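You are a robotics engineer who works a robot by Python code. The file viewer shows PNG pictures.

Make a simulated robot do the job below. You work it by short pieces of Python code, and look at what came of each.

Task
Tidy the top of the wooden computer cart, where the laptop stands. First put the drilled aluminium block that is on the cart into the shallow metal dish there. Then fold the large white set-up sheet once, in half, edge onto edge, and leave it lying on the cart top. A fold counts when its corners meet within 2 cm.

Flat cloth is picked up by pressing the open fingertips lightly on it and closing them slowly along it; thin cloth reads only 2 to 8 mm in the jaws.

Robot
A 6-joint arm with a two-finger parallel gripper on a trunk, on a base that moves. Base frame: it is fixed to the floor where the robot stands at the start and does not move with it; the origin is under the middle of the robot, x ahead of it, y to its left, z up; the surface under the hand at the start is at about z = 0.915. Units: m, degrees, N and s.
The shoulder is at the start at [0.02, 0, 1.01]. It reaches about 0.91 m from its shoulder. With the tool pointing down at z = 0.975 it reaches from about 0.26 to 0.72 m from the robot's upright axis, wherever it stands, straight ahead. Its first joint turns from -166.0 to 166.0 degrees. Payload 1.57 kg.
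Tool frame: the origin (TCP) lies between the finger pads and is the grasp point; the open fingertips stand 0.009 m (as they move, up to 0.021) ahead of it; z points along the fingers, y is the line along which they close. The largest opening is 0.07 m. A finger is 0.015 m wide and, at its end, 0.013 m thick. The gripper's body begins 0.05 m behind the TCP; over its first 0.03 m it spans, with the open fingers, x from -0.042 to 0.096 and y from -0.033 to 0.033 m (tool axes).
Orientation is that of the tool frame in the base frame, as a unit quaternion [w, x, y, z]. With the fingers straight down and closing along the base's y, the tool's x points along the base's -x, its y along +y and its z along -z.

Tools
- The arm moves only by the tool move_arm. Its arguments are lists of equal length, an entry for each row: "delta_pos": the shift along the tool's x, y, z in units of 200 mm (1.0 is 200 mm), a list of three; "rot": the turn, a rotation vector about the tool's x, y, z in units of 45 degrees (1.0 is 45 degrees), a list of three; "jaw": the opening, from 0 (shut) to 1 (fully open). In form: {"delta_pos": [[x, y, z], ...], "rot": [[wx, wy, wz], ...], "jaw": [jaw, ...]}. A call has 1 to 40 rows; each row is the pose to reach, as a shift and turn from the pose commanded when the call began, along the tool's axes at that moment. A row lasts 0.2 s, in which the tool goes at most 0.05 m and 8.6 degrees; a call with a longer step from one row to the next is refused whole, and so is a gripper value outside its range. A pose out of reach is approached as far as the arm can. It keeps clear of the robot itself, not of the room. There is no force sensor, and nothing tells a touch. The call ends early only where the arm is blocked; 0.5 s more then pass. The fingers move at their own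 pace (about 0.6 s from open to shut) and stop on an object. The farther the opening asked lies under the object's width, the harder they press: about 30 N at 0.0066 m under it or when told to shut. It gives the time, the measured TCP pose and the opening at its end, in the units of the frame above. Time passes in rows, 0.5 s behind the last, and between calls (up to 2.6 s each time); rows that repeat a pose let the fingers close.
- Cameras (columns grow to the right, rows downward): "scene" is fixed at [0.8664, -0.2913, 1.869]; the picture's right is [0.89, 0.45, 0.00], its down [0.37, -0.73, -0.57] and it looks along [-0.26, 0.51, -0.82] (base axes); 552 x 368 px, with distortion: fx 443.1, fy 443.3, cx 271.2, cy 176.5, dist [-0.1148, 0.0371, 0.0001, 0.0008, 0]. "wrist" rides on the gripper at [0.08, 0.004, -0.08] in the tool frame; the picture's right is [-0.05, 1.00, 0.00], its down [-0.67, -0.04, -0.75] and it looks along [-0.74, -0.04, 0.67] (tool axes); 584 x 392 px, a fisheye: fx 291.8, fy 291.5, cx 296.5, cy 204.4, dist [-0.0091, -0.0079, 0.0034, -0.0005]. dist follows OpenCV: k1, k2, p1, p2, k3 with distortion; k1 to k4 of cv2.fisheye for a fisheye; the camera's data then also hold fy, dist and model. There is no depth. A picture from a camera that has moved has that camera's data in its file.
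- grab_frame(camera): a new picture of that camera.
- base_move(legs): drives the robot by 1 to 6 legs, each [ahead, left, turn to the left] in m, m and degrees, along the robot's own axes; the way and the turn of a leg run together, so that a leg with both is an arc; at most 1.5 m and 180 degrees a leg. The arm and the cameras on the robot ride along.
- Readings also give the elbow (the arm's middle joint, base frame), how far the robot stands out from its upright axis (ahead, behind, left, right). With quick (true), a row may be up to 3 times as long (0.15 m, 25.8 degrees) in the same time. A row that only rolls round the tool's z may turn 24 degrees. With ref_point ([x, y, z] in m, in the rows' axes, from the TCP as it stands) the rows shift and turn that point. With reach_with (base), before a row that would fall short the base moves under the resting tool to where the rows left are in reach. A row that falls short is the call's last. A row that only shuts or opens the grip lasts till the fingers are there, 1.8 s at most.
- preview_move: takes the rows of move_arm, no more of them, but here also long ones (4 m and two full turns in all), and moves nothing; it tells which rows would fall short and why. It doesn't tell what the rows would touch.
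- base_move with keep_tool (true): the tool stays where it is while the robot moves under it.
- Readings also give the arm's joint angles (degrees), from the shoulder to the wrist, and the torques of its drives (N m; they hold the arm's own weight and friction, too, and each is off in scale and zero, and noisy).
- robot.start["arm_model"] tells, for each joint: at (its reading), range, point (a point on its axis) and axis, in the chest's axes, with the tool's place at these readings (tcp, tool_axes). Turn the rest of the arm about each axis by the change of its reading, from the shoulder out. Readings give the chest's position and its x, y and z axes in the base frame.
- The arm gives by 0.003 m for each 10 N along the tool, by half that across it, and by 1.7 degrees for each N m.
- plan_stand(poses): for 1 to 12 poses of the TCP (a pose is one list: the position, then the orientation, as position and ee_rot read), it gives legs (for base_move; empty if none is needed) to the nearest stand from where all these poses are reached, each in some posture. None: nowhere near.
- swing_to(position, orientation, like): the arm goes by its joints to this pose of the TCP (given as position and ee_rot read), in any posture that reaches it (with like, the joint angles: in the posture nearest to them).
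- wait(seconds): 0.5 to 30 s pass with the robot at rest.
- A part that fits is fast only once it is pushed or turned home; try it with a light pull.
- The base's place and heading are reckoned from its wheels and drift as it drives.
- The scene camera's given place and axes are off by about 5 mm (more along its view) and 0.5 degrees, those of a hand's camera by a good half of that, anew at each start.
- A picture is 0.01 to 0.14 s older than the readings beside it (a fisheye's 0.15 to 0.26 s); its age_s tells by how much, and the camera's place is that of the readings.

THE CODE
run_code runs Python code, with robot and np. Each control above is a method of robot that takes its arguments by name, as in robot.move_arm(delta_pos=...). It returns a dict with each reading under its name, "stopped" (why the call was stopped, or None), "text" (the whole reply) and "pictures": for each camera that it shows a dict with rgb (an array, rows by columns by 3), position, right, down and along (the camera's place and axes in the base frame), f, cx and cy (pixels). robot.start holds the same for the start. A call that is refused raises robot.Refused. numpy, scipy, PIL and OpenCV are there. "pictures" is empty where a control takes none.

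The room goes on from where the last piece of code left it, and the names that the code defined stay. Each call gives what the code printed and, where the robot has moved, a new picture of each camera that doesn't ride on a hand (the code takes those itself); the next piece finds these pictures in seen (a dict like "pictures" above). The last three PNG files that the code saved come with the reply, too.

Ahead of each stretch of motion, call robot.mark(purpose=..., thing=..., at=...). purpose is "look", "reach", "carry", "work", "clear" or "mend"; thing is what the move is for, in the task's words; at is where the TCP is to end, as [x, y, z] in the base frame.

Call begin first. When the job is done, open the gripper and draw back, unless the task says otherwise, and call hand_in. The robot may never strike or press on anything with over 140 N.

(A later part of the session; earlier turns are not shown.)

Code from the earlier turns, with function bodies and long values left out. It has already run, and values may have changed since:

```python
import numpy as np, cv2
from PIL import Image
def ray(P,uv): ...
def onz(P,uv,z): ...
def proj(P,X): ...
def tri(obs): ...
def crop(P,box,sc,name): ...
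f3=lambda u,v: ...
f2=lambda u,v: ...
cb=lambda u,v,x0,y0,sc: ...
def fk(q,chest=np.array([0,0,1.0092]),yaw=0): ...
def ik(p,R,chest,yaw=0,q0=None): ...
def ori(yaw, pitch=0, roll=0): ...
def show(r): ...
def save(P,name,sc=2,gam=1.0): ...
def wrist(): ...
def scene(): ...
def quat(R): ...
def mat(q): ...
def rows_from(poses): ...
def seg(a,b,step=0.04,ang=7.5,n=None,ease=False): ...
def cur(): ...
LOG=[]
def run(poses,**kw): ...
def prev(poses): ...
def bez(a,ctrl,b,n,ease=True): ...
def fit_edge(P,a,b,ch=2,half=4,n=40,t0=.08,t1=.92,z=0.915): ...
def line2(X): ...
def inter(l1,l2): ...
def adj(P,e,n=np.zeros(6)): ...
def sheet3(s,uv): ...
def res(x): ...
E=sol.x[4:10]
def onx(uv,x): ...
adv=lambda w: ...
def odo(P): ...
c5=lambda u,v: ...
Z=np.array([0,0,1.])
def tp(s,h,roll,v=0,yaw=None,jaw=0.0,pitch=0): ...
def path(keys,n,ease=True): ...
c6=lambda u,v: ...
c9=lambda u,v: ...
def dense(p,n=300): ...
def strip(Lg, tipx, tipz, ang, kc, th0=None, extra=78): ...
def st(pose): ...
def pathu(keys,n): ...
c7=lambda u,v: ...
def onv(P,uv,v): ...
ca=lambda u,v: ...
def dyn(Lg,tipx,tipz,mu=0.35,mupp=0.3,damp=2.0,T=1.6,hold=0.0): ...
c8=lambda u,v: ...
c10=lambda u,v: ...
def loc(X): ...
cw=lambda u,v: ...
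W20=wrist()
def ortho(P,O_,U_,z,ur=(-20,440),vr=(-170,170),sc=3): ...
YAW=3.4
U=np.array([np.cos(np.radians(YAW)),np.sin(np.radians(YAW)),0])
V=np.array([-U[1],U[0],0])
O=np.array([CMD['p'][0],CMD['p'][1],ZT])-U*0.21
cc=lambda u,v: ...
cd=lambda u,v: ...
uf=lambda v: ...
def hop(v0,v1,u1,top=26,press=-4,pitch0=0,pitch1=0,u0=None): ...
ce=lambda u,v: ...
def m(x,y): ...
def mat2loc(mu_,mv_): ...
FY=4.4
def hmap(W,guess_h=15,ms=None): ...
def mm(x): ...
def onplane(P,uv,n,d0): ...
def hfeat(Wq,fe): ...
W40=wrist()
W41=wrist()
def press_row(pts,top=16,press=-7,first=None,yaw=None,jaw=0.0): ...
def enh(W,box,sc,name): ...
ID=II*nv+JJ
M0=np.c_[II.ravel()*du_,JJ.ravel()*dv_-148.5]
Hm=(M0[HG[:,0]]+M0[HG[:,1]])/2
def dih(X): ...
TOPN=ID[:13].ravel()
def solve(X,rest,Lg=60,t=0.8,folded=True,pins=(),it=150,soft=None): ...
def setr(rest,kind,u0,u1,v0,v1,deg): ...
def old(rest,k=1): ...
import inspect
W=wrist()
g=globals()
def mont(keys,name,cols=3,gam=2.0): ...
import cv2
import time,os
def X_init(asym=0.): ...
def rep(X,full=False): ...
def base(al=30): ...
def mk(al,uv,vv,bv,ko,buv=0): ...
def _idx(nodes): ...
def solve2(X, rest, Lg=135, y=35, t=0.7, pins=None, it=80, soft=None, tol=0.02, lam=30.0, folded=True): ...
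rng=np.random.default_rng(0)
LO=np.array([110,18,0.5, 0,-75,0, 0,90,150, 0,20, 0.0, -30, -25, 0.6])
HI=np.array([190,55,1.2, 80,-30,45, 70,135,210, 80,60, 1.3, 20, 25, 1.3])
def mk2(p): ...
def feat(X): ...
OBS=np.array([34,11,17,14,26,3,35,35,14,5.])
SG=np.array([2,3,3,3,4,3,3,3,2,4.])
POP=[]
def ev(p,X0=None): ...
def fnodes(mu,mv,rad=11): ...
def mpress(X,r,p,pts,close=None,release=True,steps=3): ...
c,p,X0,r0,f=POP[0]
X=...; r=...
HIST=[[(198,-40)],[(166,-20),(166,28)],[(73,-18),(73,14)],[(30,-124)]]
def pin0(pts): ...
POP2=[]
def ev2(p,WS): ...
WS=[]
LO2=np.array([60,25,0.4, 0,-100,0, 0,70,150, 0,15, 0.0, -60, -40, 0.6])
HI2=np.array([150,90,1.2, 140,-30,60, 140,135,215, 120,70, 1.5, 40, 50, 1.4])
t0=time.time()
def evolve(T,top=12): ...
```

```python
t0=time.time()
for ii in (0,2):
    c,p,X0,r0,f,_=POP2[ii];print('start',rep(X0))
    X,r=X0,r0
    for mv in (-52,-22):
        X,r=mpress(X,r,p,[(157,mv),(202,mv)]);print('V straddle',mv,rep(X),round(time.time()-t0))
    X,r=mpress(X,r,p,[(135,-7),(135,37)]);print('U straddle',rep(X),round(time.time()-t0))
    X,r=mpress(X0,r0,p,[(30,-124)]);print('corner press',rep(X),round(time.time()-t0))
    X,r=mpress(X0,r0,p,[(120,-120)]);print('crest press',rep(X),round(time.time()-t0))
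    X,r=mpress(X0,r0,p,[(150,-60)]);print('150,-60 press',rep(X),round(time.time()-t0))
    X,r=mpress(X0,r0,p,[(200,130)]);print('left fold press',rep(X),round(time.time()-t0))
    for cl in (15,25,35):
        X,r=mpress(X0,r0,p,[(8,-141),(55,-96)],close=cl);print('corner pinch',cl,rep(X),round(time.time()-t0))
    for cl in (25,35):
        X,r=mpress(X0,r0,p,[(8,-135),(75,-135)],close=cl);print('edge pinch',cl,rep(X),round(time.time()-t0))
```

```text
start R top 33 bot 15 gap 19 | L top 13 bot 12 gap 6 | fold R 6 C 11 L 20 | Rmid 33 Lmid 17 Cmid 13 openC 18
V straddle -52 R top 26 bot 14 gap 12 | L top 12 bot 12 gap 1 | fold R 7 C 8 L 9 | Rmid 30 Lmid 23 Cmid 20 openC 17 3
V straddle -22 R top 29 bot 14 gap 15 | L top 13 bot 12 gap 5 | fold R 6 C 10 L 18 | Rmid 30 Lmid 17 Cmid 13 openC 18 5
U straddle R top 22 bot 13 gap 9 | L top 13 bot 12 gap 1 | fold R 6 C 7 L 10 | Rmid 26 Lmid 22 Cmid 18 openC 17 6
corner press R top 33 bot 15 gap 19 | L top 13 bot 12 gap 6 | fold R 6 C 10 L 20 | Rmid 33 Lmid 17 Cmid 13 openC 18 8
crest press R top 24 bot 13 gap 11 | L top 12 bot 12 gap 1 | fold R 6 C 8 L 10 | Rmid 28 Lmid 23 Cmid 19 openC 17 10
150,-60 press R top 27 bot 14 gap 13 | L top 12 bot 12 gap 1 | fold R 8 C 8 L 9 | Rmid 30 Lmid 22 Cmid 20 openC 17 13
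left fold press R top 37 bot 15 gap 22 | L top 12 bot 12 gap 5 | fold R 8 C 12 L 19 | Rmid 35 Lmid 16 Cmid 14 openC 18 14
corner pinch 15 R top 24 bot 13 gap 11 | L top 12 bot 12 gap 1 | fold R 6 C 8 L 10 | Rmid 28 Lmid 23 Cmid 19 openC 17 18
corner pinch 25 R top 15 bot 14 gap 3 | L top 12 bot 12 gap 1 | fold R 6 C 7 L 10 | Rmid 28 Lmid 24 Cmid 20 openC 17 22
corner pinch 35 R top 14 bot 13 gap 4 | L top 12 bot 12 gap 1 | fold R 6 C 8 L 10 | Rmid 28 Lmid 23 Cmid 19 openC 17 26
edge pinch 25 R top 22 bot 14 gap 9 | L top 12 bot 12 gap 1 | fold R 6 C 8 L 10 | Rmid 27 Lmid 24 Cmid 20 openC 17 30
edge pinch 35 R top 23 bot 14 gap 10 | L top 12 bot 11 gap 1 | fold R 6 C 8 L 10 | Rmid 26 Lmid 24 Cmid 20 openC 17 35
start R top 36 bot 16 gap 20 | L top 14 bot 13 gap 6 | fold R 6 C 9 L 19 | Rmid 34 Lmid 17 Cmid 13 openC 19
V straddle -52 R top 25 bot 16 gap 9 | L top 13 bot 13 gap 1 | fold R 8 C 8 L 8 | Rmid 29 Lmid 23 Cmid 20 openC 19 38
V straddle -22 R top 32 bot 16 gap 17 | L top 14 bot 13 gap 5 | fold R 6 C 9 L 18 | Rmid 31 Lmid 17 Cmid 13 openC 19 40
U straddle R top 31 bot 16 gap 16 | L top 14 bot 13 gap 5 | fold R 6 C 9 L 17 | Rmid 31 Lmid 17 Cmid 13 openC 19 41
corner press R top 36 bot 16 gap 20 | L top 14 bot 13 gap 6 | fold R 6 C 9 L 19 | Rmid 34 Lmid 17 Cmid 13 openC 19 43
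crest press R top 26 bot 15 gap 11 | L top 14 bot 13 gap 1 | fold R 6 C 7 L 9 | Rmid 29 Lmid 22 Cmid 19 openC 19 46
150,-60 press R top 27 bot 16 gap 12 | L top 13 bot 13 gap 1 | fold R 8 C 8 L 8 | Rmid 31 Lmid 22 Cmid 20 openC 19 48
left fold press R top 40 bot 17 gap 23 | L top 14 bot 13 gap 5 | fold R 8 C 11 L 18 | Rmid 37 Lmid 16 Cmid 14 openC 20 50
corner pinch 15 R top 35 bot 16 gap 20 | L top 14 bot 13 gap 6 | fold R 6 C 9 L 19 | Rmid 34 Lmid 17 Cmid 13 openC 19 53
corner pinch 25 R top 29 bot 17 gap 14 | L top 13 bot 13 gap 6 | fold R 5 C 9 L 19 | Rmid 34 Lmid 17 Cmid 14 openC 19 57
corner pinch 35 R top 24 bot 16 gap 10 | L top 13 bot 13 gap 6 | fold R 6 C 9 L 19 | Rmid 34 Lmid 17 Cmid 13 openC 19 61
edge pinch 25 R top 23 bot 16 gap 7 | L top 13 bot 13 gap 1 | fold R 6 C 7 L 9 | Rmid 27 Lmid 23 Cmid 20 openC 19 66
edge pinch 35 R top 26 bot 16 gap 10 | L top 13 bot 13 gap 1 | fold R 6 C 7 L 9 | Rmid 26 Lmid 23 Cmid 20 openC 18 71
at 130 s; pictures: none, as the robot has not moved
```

```python
print([round(adv(w)*1000,1) for w in (0,0.02,0.03,0.04,0.05,0.06,0.07)])
u_,v_=mat2loc(177,-48-6);print(u_,v_)
tgt=tp(u_,38,0,v=v_,yaw=FY,jaw=0.43,pitch=-2)
a=cur();P=bez(a,[a[0]+Z*0.025+V*0.02,tgt[0]+Z*0.015-V*0.015],tgt,5)
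print([np.round(st(q)) for q in P]);prev(P)
```

```text
[np.float64(11.4), np.float64(11.8), np.float64(11.0), np.float64(9.6), np.float64(7.4), np.float64(4.3), np.float64(-0.0)]
386.5416686618128 8.329740690101204
[array([417.,  34., -55.]), array([410.,  43., -39.]), array([399.,  47., -20.]), array([390.,  45.,  -2.]), array([387.,  38.,   8.])]
every row is in reach
at 130 s; pictures: scene
```

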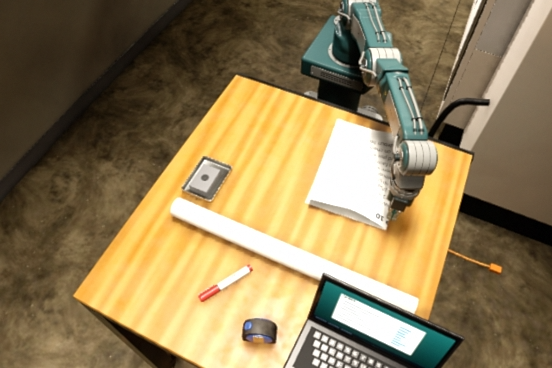

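```python
tgt=tp(u_,38,0,v=v_,yaw=FY,jaw=0.43,pitch=0);P=bez(a,[a[0]+Z*0.025+V*0.02,tgt[0]+Z*0.015-V*0.015],tgt,5)
txt=robot.preview_move(**rows_from(P))['text'];print(txt);assert 'every row' in txt
robot.mark(purpose='mend',thing='set-up sheet',at=tp(u_,-4,0,v=v_,yaw=FY)[0].tolist())
run(P);W45=wrist();S45=scene();save(W45,'w.png',2,1.5);crop(S45,(270,80,450,250),6,'ce.png')
```

```text
every row is in reach
stopped None pos [0.8493, 0.3539, 0.9723] err [-0.0016 -0.0011 -0.0012] rot err [-0.08  0.08 -0.1 ] open 0.0299 q [63.7, 48.4, 0.0, 56.4, 0.0, 74.9, 21.5] tau [0.08, -25.65, -0.5, -8.72, -0.01, 0.19, -0.08]
at 131 s; pictures: scene, w.png, ce.png
```

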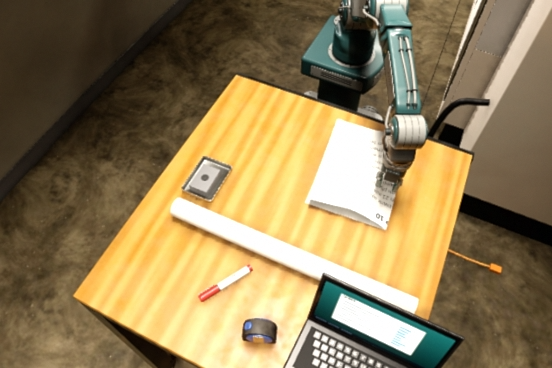

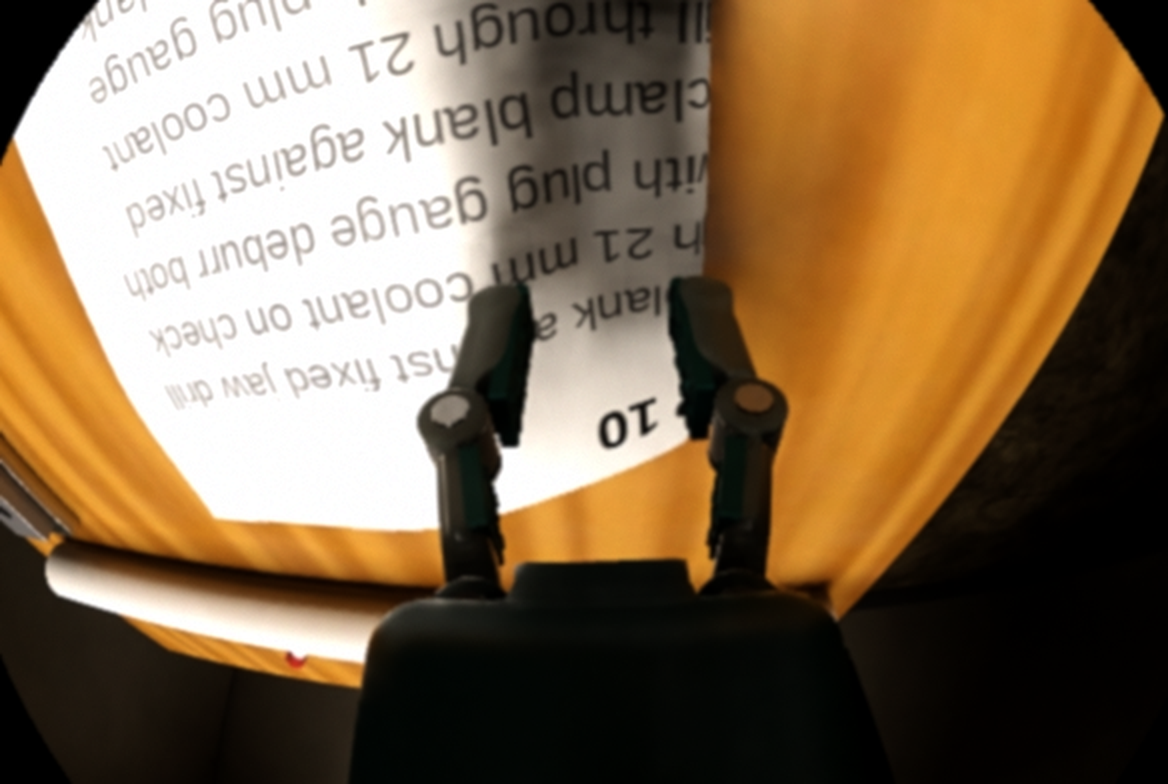

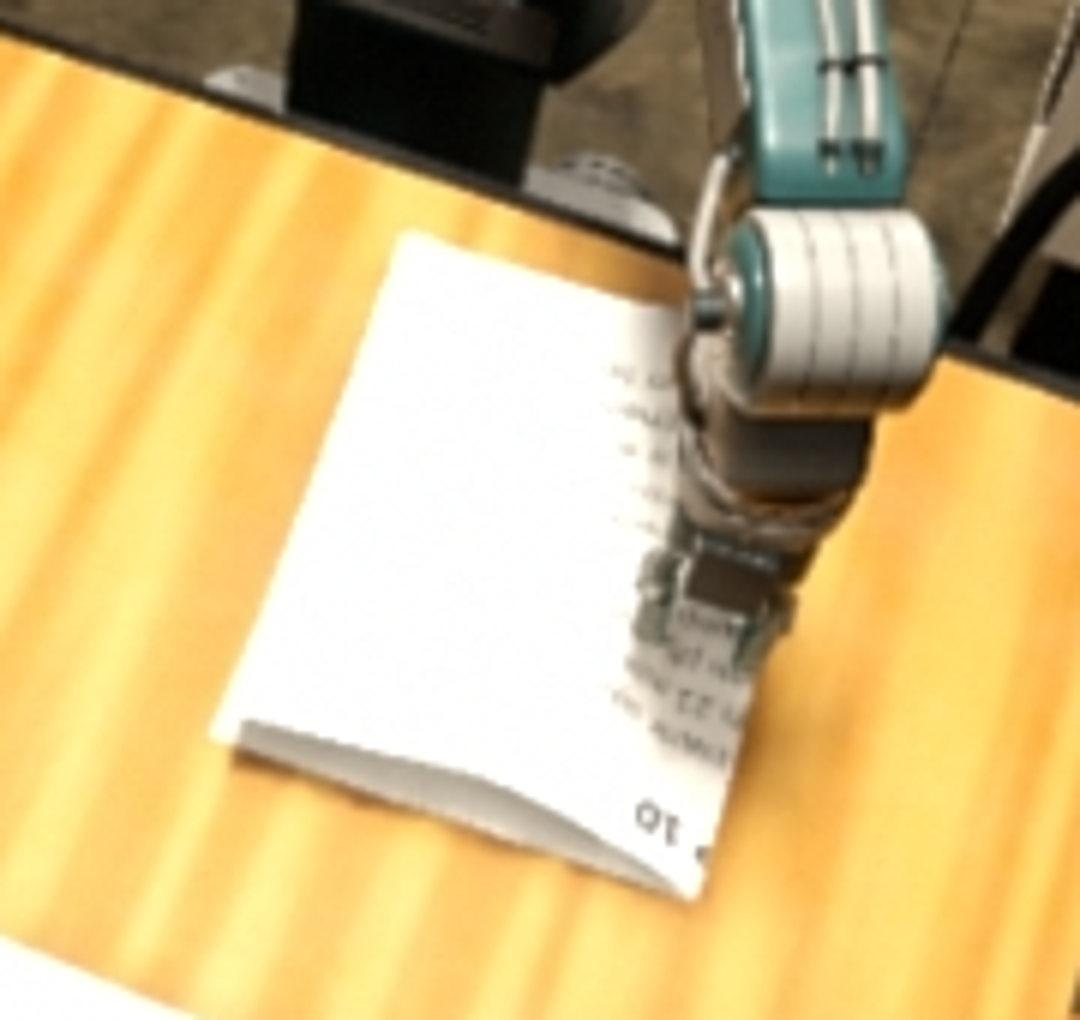

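```python
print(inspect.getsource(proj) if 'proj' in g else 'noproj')
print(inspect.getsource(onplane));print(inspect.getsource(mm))
def L2W(u,v,h):
    u,v,h=np.broadcast_arrays(u,v,h);return O+(u[...,None]*U+v[...,None]*V+h[...,None]*Z)/1000
def ortho(P,h,ur=(195,435),vr=(-100,230),res=0.5):
    uu,vv=np.meshgrid(np.arange(*ur,res),np.arange(vr[1],vr[0],-res));X=L2W(uu,vv,h*np.ones_like(uu)).reshape(-1,3)
    q=np.asarray(proj(P,X),np.float32).reshape(*uu.shape,2);return cv2.remap(P['rgb'],q[...,0],q[...,1],cv2.INTER_CUBIC),q
A45=adj(W45,E);A44=adj(W,E)
im,q=ortho(A45,8,vr=(-100,110),res=0.25)
for du in (-21.5,21.5):
    x=(u_+du-195)*4;y=(110-v_)*4;cv2.rectangle(im,(int(x-26),int(y-30)),(int(x+26),int(y+30)),(255,0,0),2)
Image.fromarray(im).save('o.png')
```

```text
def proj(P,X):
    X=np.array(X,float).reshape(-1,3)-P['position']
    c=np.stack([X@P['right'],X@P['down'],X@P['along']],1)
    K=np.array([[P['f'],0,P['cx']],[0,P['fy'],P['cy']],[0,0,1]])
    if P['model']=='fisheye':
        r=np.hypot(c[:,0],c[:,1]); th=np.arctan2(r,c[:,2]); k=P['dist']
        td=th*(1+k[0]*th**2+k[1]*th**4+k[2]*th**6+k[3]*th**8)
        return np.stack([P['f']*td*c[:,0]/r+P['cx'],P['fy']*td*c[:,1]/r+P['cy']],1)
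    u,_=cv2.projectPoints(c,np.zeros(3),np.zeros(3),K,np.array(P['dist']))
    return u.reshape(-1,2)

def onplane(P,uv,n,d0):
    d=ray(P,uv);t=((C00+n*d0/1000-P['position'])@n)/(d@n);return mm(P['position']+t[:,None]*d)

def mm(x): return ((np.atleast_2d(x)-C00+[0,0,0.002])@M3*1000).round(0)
at 131 s; pictures: o.png
```

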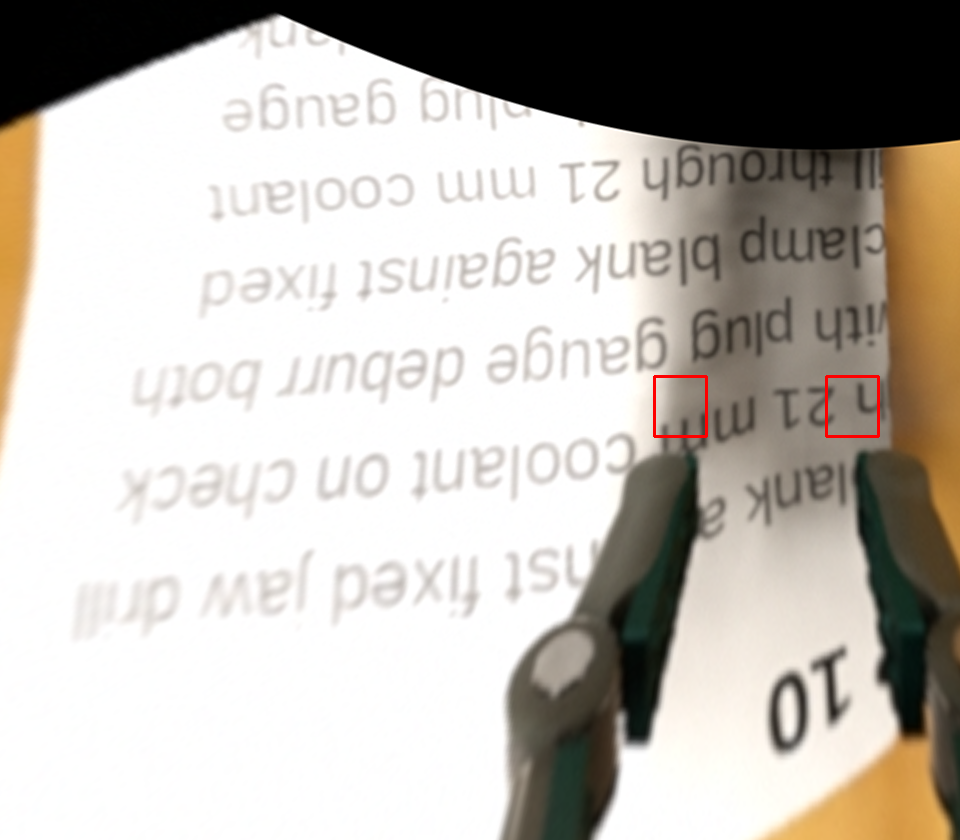

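```python
v2=v_+8
P=[tp(u_+1,h,0,v=v_+(v2-v_)*t,yaw=FY,jaw=0.43) for h,t in ((26,0.5),(14,1),(5,1),(-1,1),(-4.5,1))]
run(P);W46=wrist();S46=scene();save(W46,'w.png',2,1.5);crop(S46,(270,80,450,250),6,'ce.png')
```

```text
stopped None pos [0.8511, 0.3626, 0.9363] err [-0.0003 -0.0005  0.0053] rot err [-0.16 -0.01 -0.1 ] open 0.0304 q [63.3, 48.8, 0.0, 61.9, 0.0, 69.0, 21.9] tau [-0.71, -18.46, -0.52, -5.8, 0.05, -0.23, -0.02]
at 132 s; pictures: scene, w.png, ce.png
```

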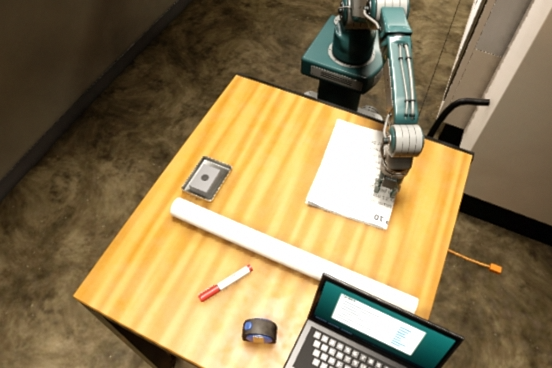

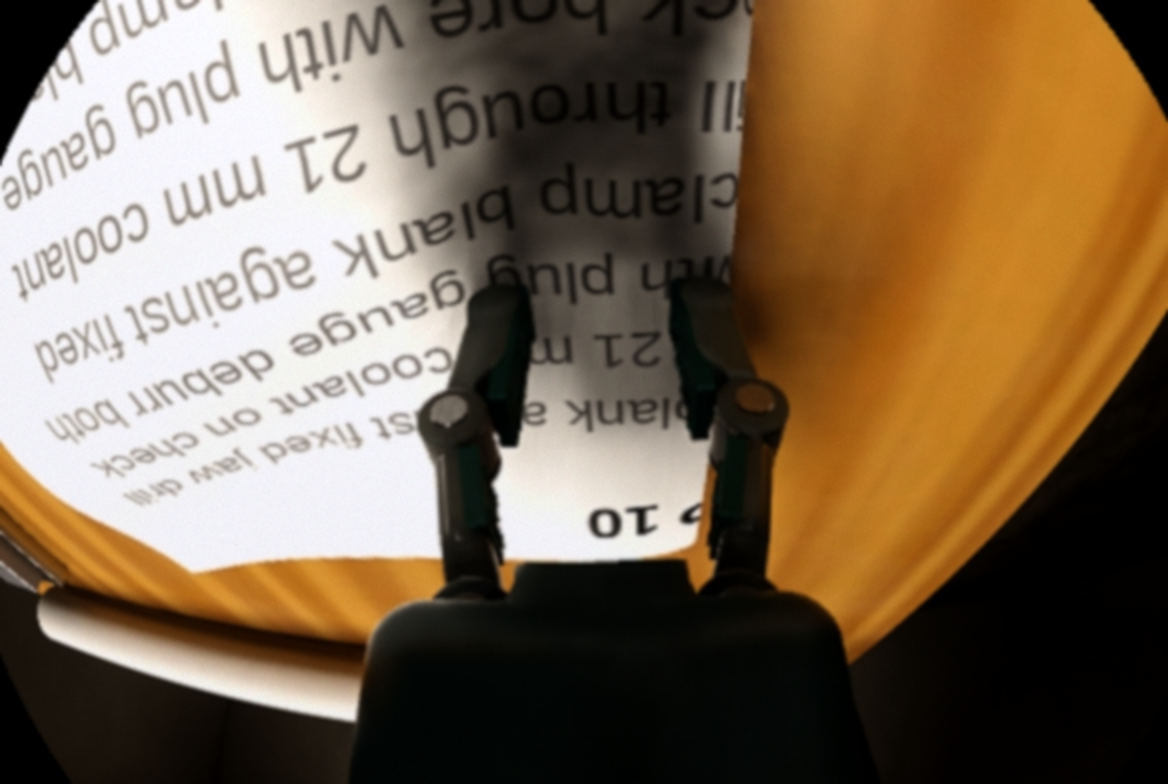

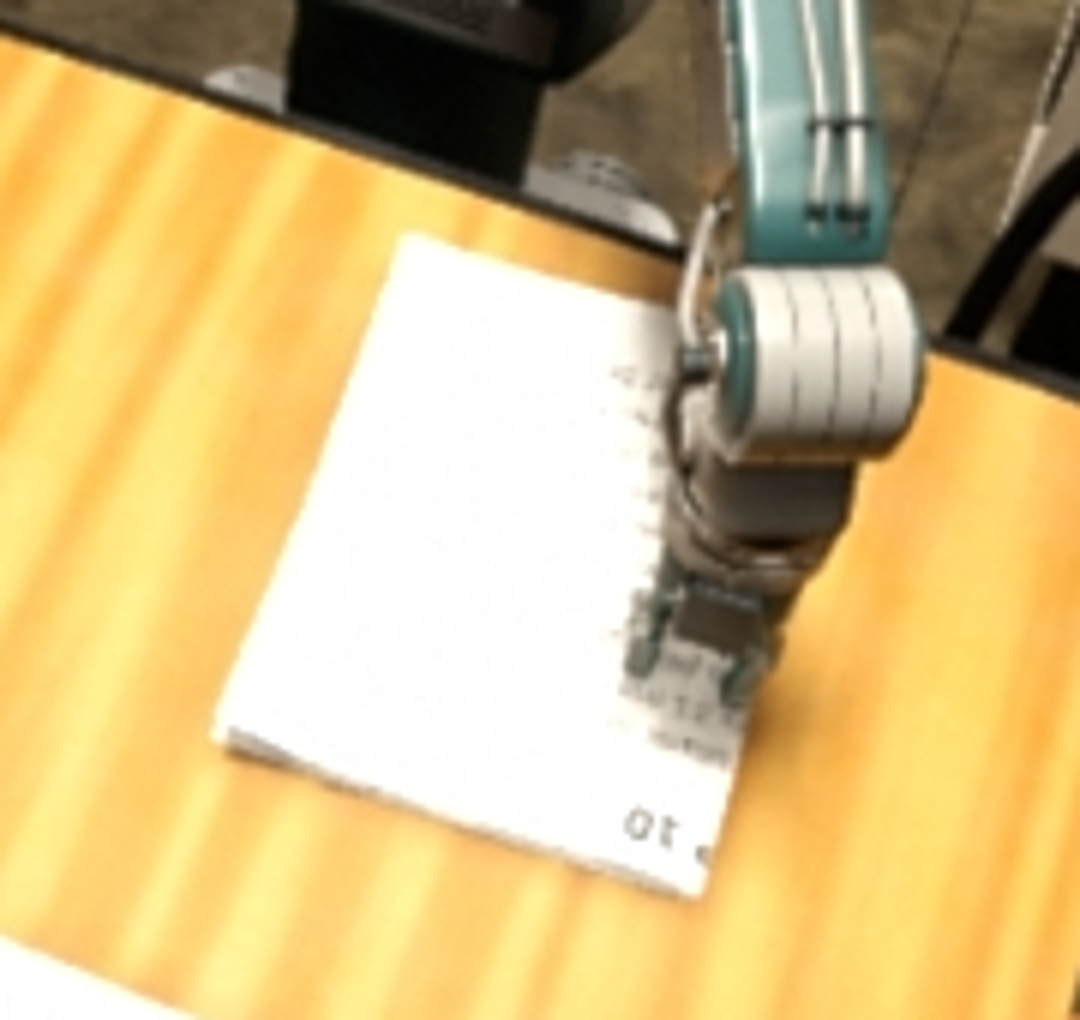

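```python
P=[tp(u_+1,h,0,v=v2,yaw=FY,jaw=0.43) for h in (0,4,9,16,26,38)]
run(P);W47=wrist();S47=scene();save(W47,'w.png',2,1.5);crop(S47,(270,80,450,250),6,'ce.png')
```

```text
stopped None pos [0.8513, 0.3618, 0.9742] err [-0.0001 -0.0013  0.0007] rot err [ 0.08 -0.08 -0.03] open 0.0302 q [63.4, 47.0, 0.0, 58.9, 0.0, 73.9, 21.8] tau [-0.67, -24.7, -0.49, -9.0, -0.01, 0.26, -0.01]
at 134 s; pictures: scene, w.png, ce.png
```

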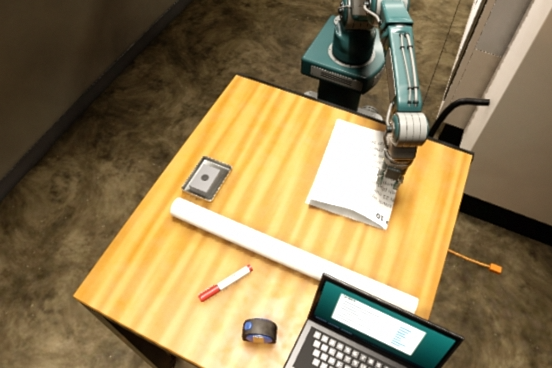

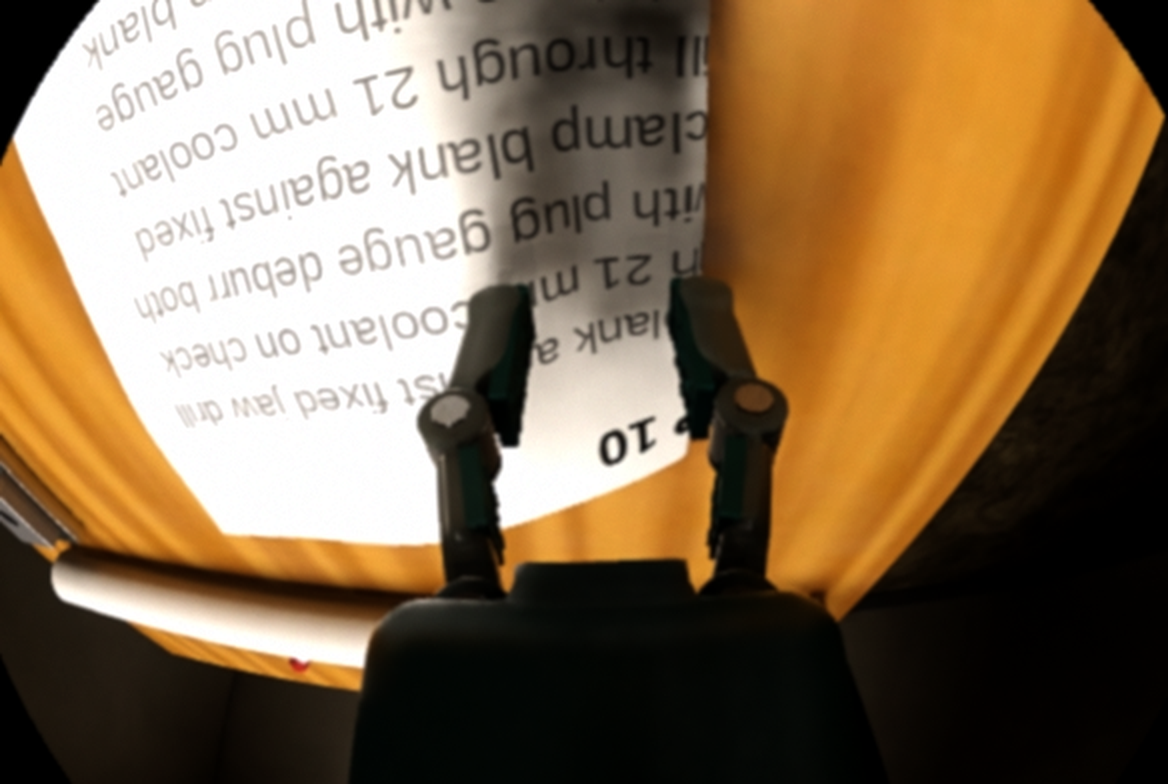

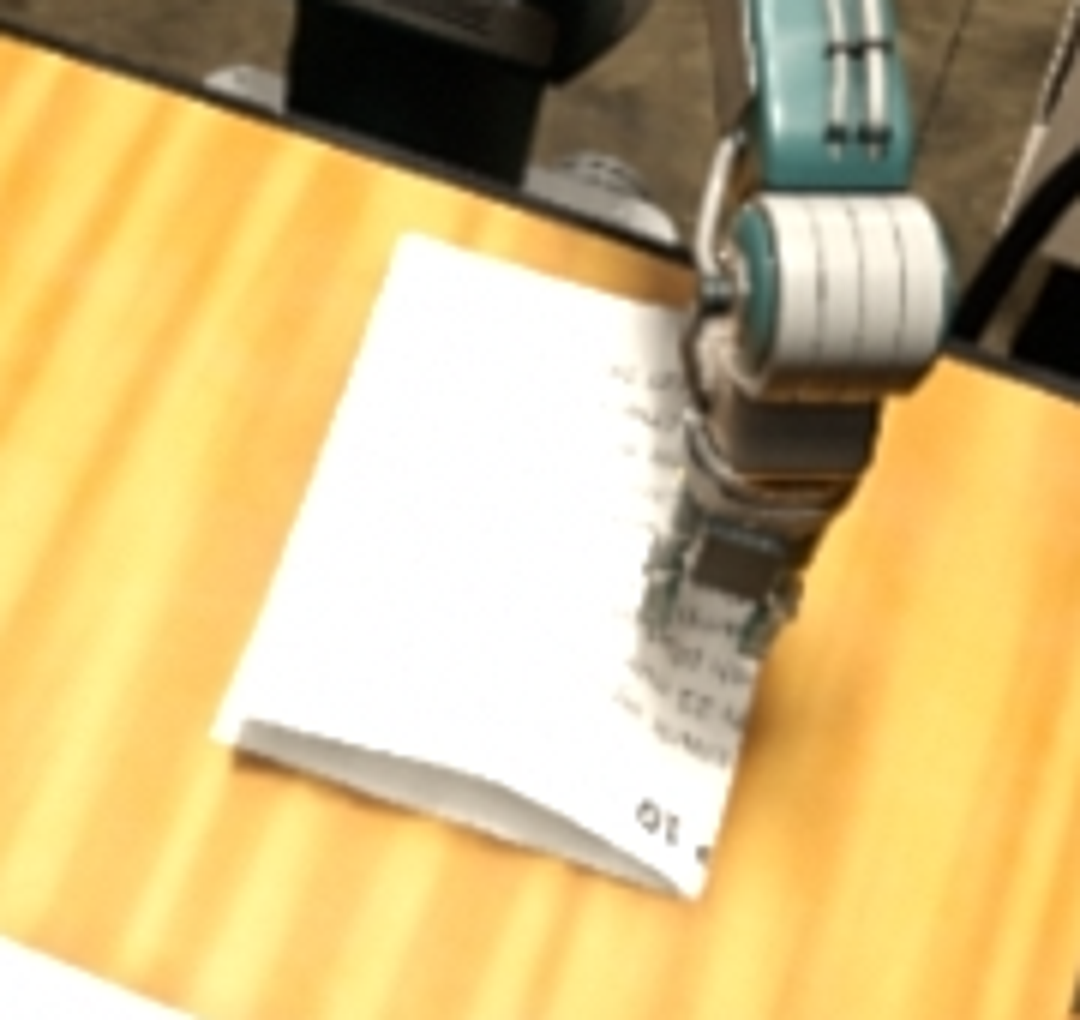

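```python
def norm(im):
    gimg=cv2.cvtColor(im,cv2.COLOR_RGB2GRAY).astype(np.float32);bg=cv2.GaussianBlur(cv2.dilate(gimg,np.ones((13,13))),(0,0),4)
    return np.clip((gimg/np.maximum(bg,5)-0.45)/0.55,0,1)*255
im,q=ortho(adj(W20,E),1,ur=(120,300),vr=(-100,180),res=0.25);a1=norm(im)
im,q=ortho(adj(W46,E),3,ur=(330,440),vr=(-100,180),res=0.25);a2=norm(im)
im,q=ortho(adj(W41,E),8,ur=(330,440),vr=(-100,180),res=0.25);a3=norm(im)
Image.fromarray(np.hstack([a1,a2,a3]).astype(np.uint8)).save('o.png')
```

```text
at 134 s; pictures: o.png
```

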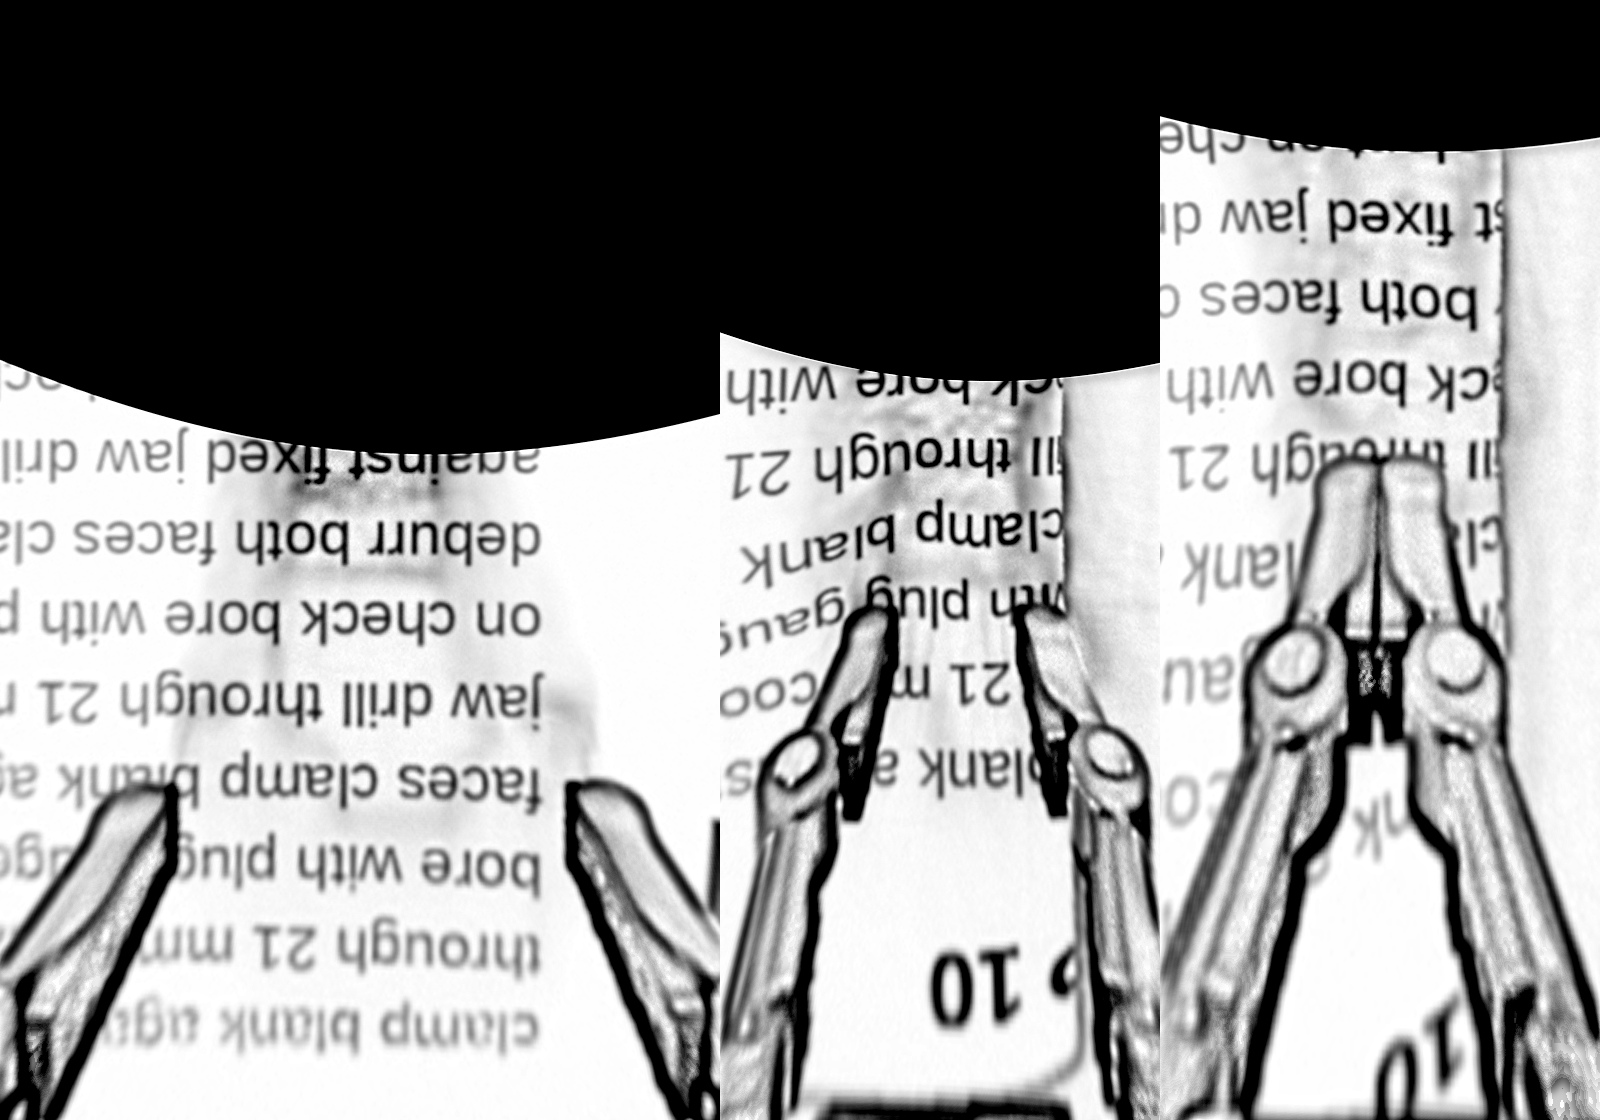

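```python
def nimg(P):
    gi=cv2.cvtColor(P['rgb'],cv2.COLOR_RGB2GRAY).astype(np.float32);bg=cv2.GaussianBlur(cv2.dilate(gi,np.ones((9,9))),(0,0),2.5)
    return 1-gi/np.maximum(bg,5)
def fmask(P,jw):
    m=np.ones((392,584),np.float32);cv2.fillPoly(m,[np.array([[270-jw,135],[335+jw,135],[360+jw*0.8,205],[370+jw*.4,290],[445,300],[460,392],[165,392],[175,300],[235-jw*.4,290],[245-jw*0.8,205]],np.int32)],0)
    yy,xx=np.mgrid[:392,:584];m[np.hypot(xx-296.5,yy-204.4)>315]=0;return m
def sweep(views,hs=np.arange(-2,46,1.),ur=(200,430),vr=(-100,225),res=0.75,sig=5):
    uu,vv=np.meshgrid(np.arange(*ur,res),np.arange(vr[1],vr[0],-res));C=[];N=[(adj(P,E),nimg(P),fmask(P,j)) for P,j in views]
    bl=lambda a:cv2.GaussianBlur(a,(0,0),sig/res)
    for h in hs:
        X=L2W(uu,vv,h*np.ones_like(uu)).reshape(-1,3);I=[]
        for A,n,m in N:
            q=proj(A,X).astype(np.float32).reshape(*uu.shape,2);a=cv2.remap(n,q[...,0],q[...,1],cv2.INTER_LINEAR);mk_=cv2.remap(m,q[...,0],q[...,1],cv2.INTER_LINEAR)
            a=cv2.GaussianBlur(a,(0,0),0.9/res);a=a-cv2.GaussianBlur(a,(0,0),4/res);I.append((a,mk_))
        num=0;den=0
        for i in range(len(I)):
            for j in range(i):
                (a,ma),(b,mb)=I[i],I[j];m=ma*mb;w=bl(m)**2;num=num+w*bl(a*b*m)/np.sqrt((bl(a*a*m)+1e-5)*(bl(b*b*m)+1e-5));den=den+w
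        C.append(num/(den+0.1))
    C=np.array(C);return uu,vv,hs[C.argmax(0)],C.max(0)
uu,vv,Hh,Cc=sweep([(W,0),(W47,35),(W41,0),(W40,25)])
col=cv2.applyColorMap(np.clip(Hh/40*255,0,255).astype(np.uint8),cv2.COLORMAP_JET)[...,::-1]*(Cc>0.45)[...,None]
Image.fromarray(col.astype(np.uint8)).resize((col.shape[1]*2,col.shape[0]*2),0).save('o.png')
print('   mu',list(range(30,211,15)))
for mv in range(120,-136,-15):
    row=[]
    for mu in range(30,211,15):
        u0,v0=mat2loc(min(mu,203),mv);i=int((225-v0)/0.75);j=int((u0-200)/0.75);c_=Cc[i-4:i+5,j-4:j+5];h_=Hh[i-4:i+5,j-4:j+5]
        row.append('%3d'%np.median(h_[c_>0.45]) if (c_>0.45).sum()>20 else '  .')
    print('%5d'%mv,' '.join(row))
```

```text
mu [30, 45, 60, 75, 90, 105, 120, 135, 150, 165, 180, 195, 210]
  120   .   .   .   .   .   .   .   .   .   .   .   .   .
  105   .   .   .   .   .   .   .   .   .   .   .   .   .
   90   .   .   .   .   .   .   5   .   .   .   .   .   .
   75   .   .   .   .   .   .   5   6   7   8  10   .   .
   60   .   .   .   .   .   .   .   5   6   7  10  11  12
   45   .   .   .   6   .   .   .   4   5   6   7  11  10
   30   .  38   5   6   7   7   8   6   5   5   7  10   9
   15  40  44  45   6   7   8   8   7   6   .   9   .   7
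    0  36  38   5   6   6   7   7   7   .   .   .   .   6
  -15  31  36   7   8   9   9  11   .   .   .   .   .   6
  -30  31   8   8   9  11   .   .   .   .   .   .   .   6
  -45  31  12  12   .   .   .  25   .   .   .   .   .   7
  -60  17  18   .   .   .  25  25  23   .   .   .   .   .
  -75  18  26  27   .  29   .   .   .   .   .   .   .   .
  -90  37  28  29  30  30   .   .   .   .   .   .   6   6
 -105   .   .   .   .   .   .   .   .   .   .   .   5   6
 -120   .   .  45   .  45   .   .   .   .   .   .   .   .
 -135  40  42  43  43  44  44   .   .   .   .   .   .   .
at 134 s; pictures: o.png
```

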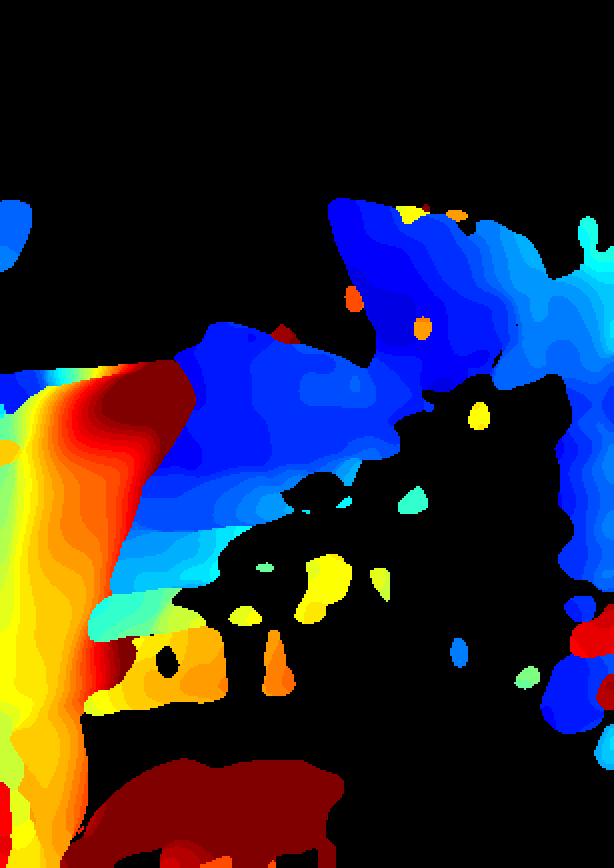

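```python
def mpinch(X,r,Lg,yv,pts,closes,rad=9):
    ns=[fnodes(*q,rad=rad) for q in pts];n=np.concatenate(ns);kw=dict(Lg=Lg,y=yv,it=50,tol=0.06);Xfree=X.copy();z0=X[n,2].max()
    for s in (0.5,1):
        T=X[n].copy();T[:,2]=z0*(1-s)+0.4;X,r=solve2(X,r,pins=(n,T,np.tile([0,0,1e6],(len(n),1))),**kw)
    d=np.array(pts[1],float)-pts[0];d/=np.linalg.norm(d);sg=np.r_[np.ones(len(ns[0])),np.zeros(len(ns[1]))];T0=X[n].copy();T0[:,2]=0.4
    mid=np.mean(pts,0);X=X.copy();X[TOPN,2]+=1.5*np.exp(-(((M0[TOPN]-mid)@d)/15)**2);out=[];c0=0
    for cl in closes:
        for c in (np.array([0.1,0.4,1])*cl if c0==0 else [(c0+cl)/2,cl]):
            T=T0.copy();T[:,:2]+=sg[:,None]*d*c;X,r=solve2(X,r,pins=(n,T,np.tile([1e6,1e6,1e6],(len(n),1))),**kw)
        c0=cl;Xr,_=solve2(Xfree,r,Lg=Lg,y=200,it=90,tol=0.03);out.append((cl,X,Xr,r))
    return out
c,p,X0,r0,f,_=POP2[2];zone=(Hm[:,0]<140)&(Hm[:,1]<-50);t0=time.time();RES={}
for yz in (28,45):
    yv=np.where(zone,yz,200.)
    for nm,pts in (('diag',[(7,-141),(60,-89)]),('alongU',[(7,-134),(82,-134)]),('alongV',[(15,-141),(15,-66)]),('crest',[(82,-134),(157,-134)])):
        o=mpinch(X0,r0,p[0],yv,pts,(8,14,20,28));RES[yz,nm]=o
        print(yz,nm,[(cl,int(Xr[ID[0,0],2]),int(np.linalg.norm(Xr[ID[0,0]]-Xr[ID[28,0]])),int(Xr[TOPN,2].max()),int(np.degrees(np.abs(r-r0).max()))) for cl,X,Xr,r in o],round(time.time()-t0))
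```

```text
28 diag [(8, 28, 13, 37, 23), (14, 21, 9, 38, 46), (20, 15, 11, 41, 69), (28, 14, 17, 43, 91)] 5
28 alongU [(8, 37, 21, 41, 29), (14, 40, 24, 40, 55), (20, 42, 27, 42, 73), (28, 33, 18, 45, 92)] 12
28 alongV [(8, 36, 20, 36, 27), (14, 33, 16, 40, 52), (20, 31, 14, 43, 72), (28, 29, 12, 43, 93)] 18
28 crest [(8, 33, 18, 36, 25), (14, 32, 18, 37, 50), (20, 36, 21, 41, 69), (28, 35, 20, 42, 90)] 23
45 diag [(8, 35, 20, 36, 1), (14, 28, 13, 36, 23), (20, 18, 7, 36, 45), (28, 15, 11, 41, 70)] 29
45 alongU [(8, 35, 20, 36, 2), (14, 37, 21, 41, 32), (20, 38, 22, 44, 54), (28, 41, 26, 41, 75)] 34
45 alongV [(8, 35, 20, 36, 0), (14, 36, 20, 36, 29), (20, 34, 18, 39, 52), (28, 31, 13, 44, 75)] 39
45 crest [(8, 35, 20, 36, 0), (14, 34, 19, 35, 21), (20, 32, 18, 37, 47), (28, 31, 17, 38, 70)] 43
at 134 s; pictures: none, as the robot has not moved
```

```python
DY=FY+45
uc,vc=mat2loc(0,-148.5-4);dd=np.array([np.cos(np.radians(DY-YAW)),np.sin(np.radians(DY-YAW))]);cen=np.array([uc,vc])+dd*52;print(uc,vc,cen)
tgt=tp(cen[0],46,0,v=cen[1],yaw=DY,jaw=58/70);a=cur()
print(tgt[1].round(2))
P=bez(a,[a[0]+Z*0.03-U*0.02,tgt[0]+Z*0.03+U*0.02],tgt,8)
print([np.round(st(q)).tolist() for q in P])
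txt=robot.preview_move(**rows_from(P+[tp(cen[0],-10,0,v=cen[1],yaw=DY,jaw=58/70)]))['text'];print(txt);assert 'every row' in txt
robot.mark(purpose='mend',thing='set-up sheet',at=tp(cen[0],-7,0,v=cen[1],yaw=DY)[0].tolist())
run(P);W48=wrist();S48=scene();save(W48,'w.png',2,1.5);crop(S48,(270,80,450,250),6,'ce.png')
```

```text
211.18709560094032 -93.07057344471359 [247.3093 -55.6649]
[[-0.76  0.65  0.  ]
 [ 0.65  0.76  0.  ]
 [ 0.    0.   -1.  ]]
[[378.0, 47.0, 14.0], [362.0, 56.0, 6.0], [341.0, 61.0, -6.0], [318.0, 64.0, -19.0], [295.0, 65.0, -33.0], [274.0, 61.0, -45.0], [257.0, 55.0, -53.0], [247.0, 46.0, -56.0]]
every row is in reach
stopped None pos [0.7157, 0.2804, 0.9805] err [ 0.     -0.0025 -0.001 ] rot err [ 0.    0.   -0.26] open 0.0582 q [76.8, 54.7, 0.0, 43.6, 0.1, 81.5, -36.6] tau [-0.2, -26.28, -0.47, -8.82, -0.04, 0.22, -0.08]
at 136 s; pictures: scene, w.png, ce.png
```

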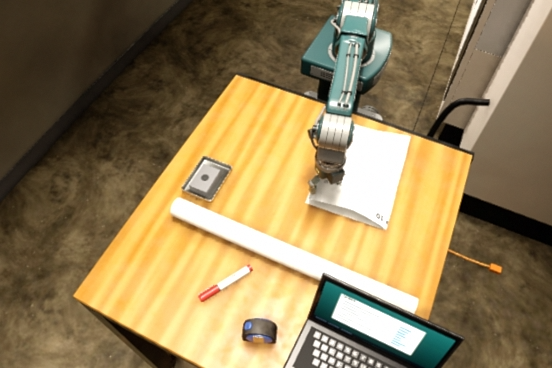

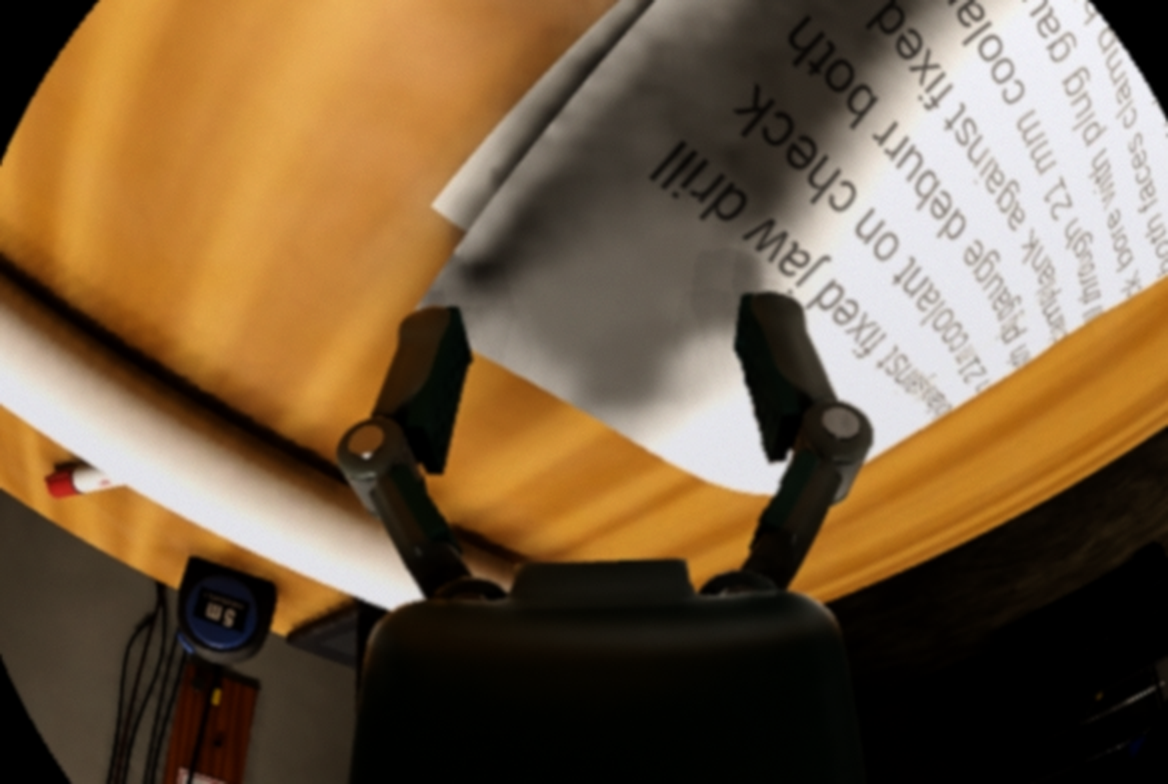

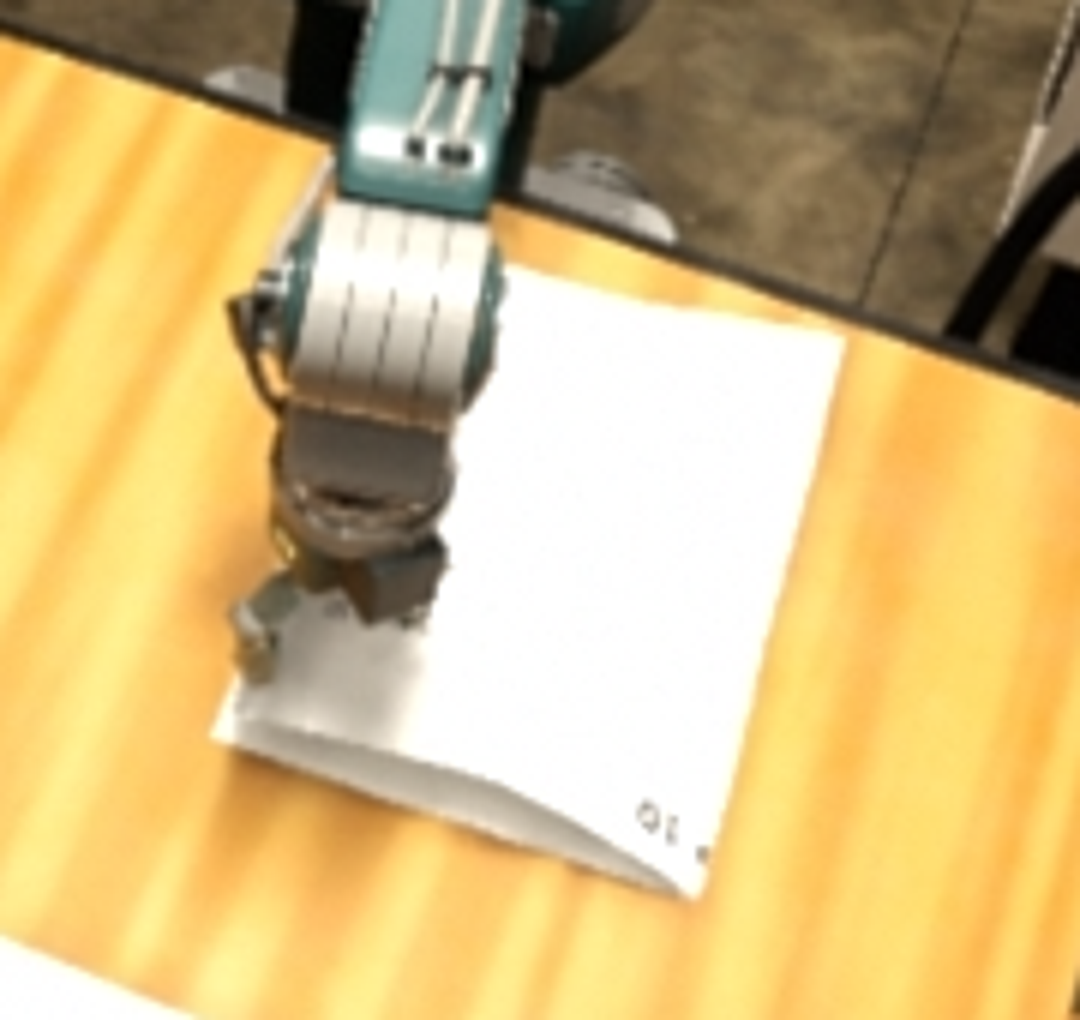

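```python
def loc(X): X=np.atleast_2d(X)-O;return np.c_[X@U,X@V,X[:,2]].__mul__(1000).round(1)
px=lambda x,y,s=2:((x+0.5)/s-0.5,(y+0.5)/s-0.5)
cep=lambda x,y:(270+(x+0.5)/6-0.5,80+(y+0.5)/6-0.5)
A48=adj(W48,E);A47=adj(W47,E)
crop(W48,(190,80,270,200),8,'w1.png');crop(S48,(298,185,330,212),24,'s1.png')
x,e=tri([(A48,px(431,206)),(odo(S48),cep(211,738))]);print('bottom',loc(x),e)
x,e=tri([(A47,px(224,534)),(adj(W,E),px(67,431))]);print('top',loc(x),e,proj(A48,x)*2)
x,e=tri([(A47,px(224,534)),(adj(W,E),px(67,431)),(A48,px(408,320))]);print('top',loc(x),e)
x,e=tri([(A48,px(408,320)),(odo(S48),cep(238,720))]);print('top',loc(x),e)
for h in (0,5,10,15):print(h,loc(onz(A48,[px(431,206)],0.915+h/1000)))
for h in (25,30,35,40):print(h,loc(onz(A48,[px(408,320)],0.915+h/1000)))
r=LOG[-1];print('tcp',loc(r['position']))
```

```text
bottom [[209.8 -85.3  -2.1]] [0.0006, 0.0006]
top [[220.9 -92.5  35.9]] [0.0007, 0.0007] [[422.0948 323.7502]]
top [[217.8 -95.   34.5]] [0.0009, 0.0009, 0.0002]
top [[220.4 -95.   33.8]] [0.0028, 0.0028]
0 [[208.9 -84.2   0. ]]
5 [[208.3 -81.2   5. ]]
10 [[207.6 -78.2  10. ]]
15 [[207.  -75.2  15. ]]
25 [[ 219.9 -103.5   25. ]]
30 [[218.7 -99.1  30. ]]
35 [[217.5 -94.6  35. ]]
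40 [[216.3 -90.2  40. ]]
tcp [[247.2 -58.2  65.5]]
at 136 s; pictures: w1.png, s1.png
```

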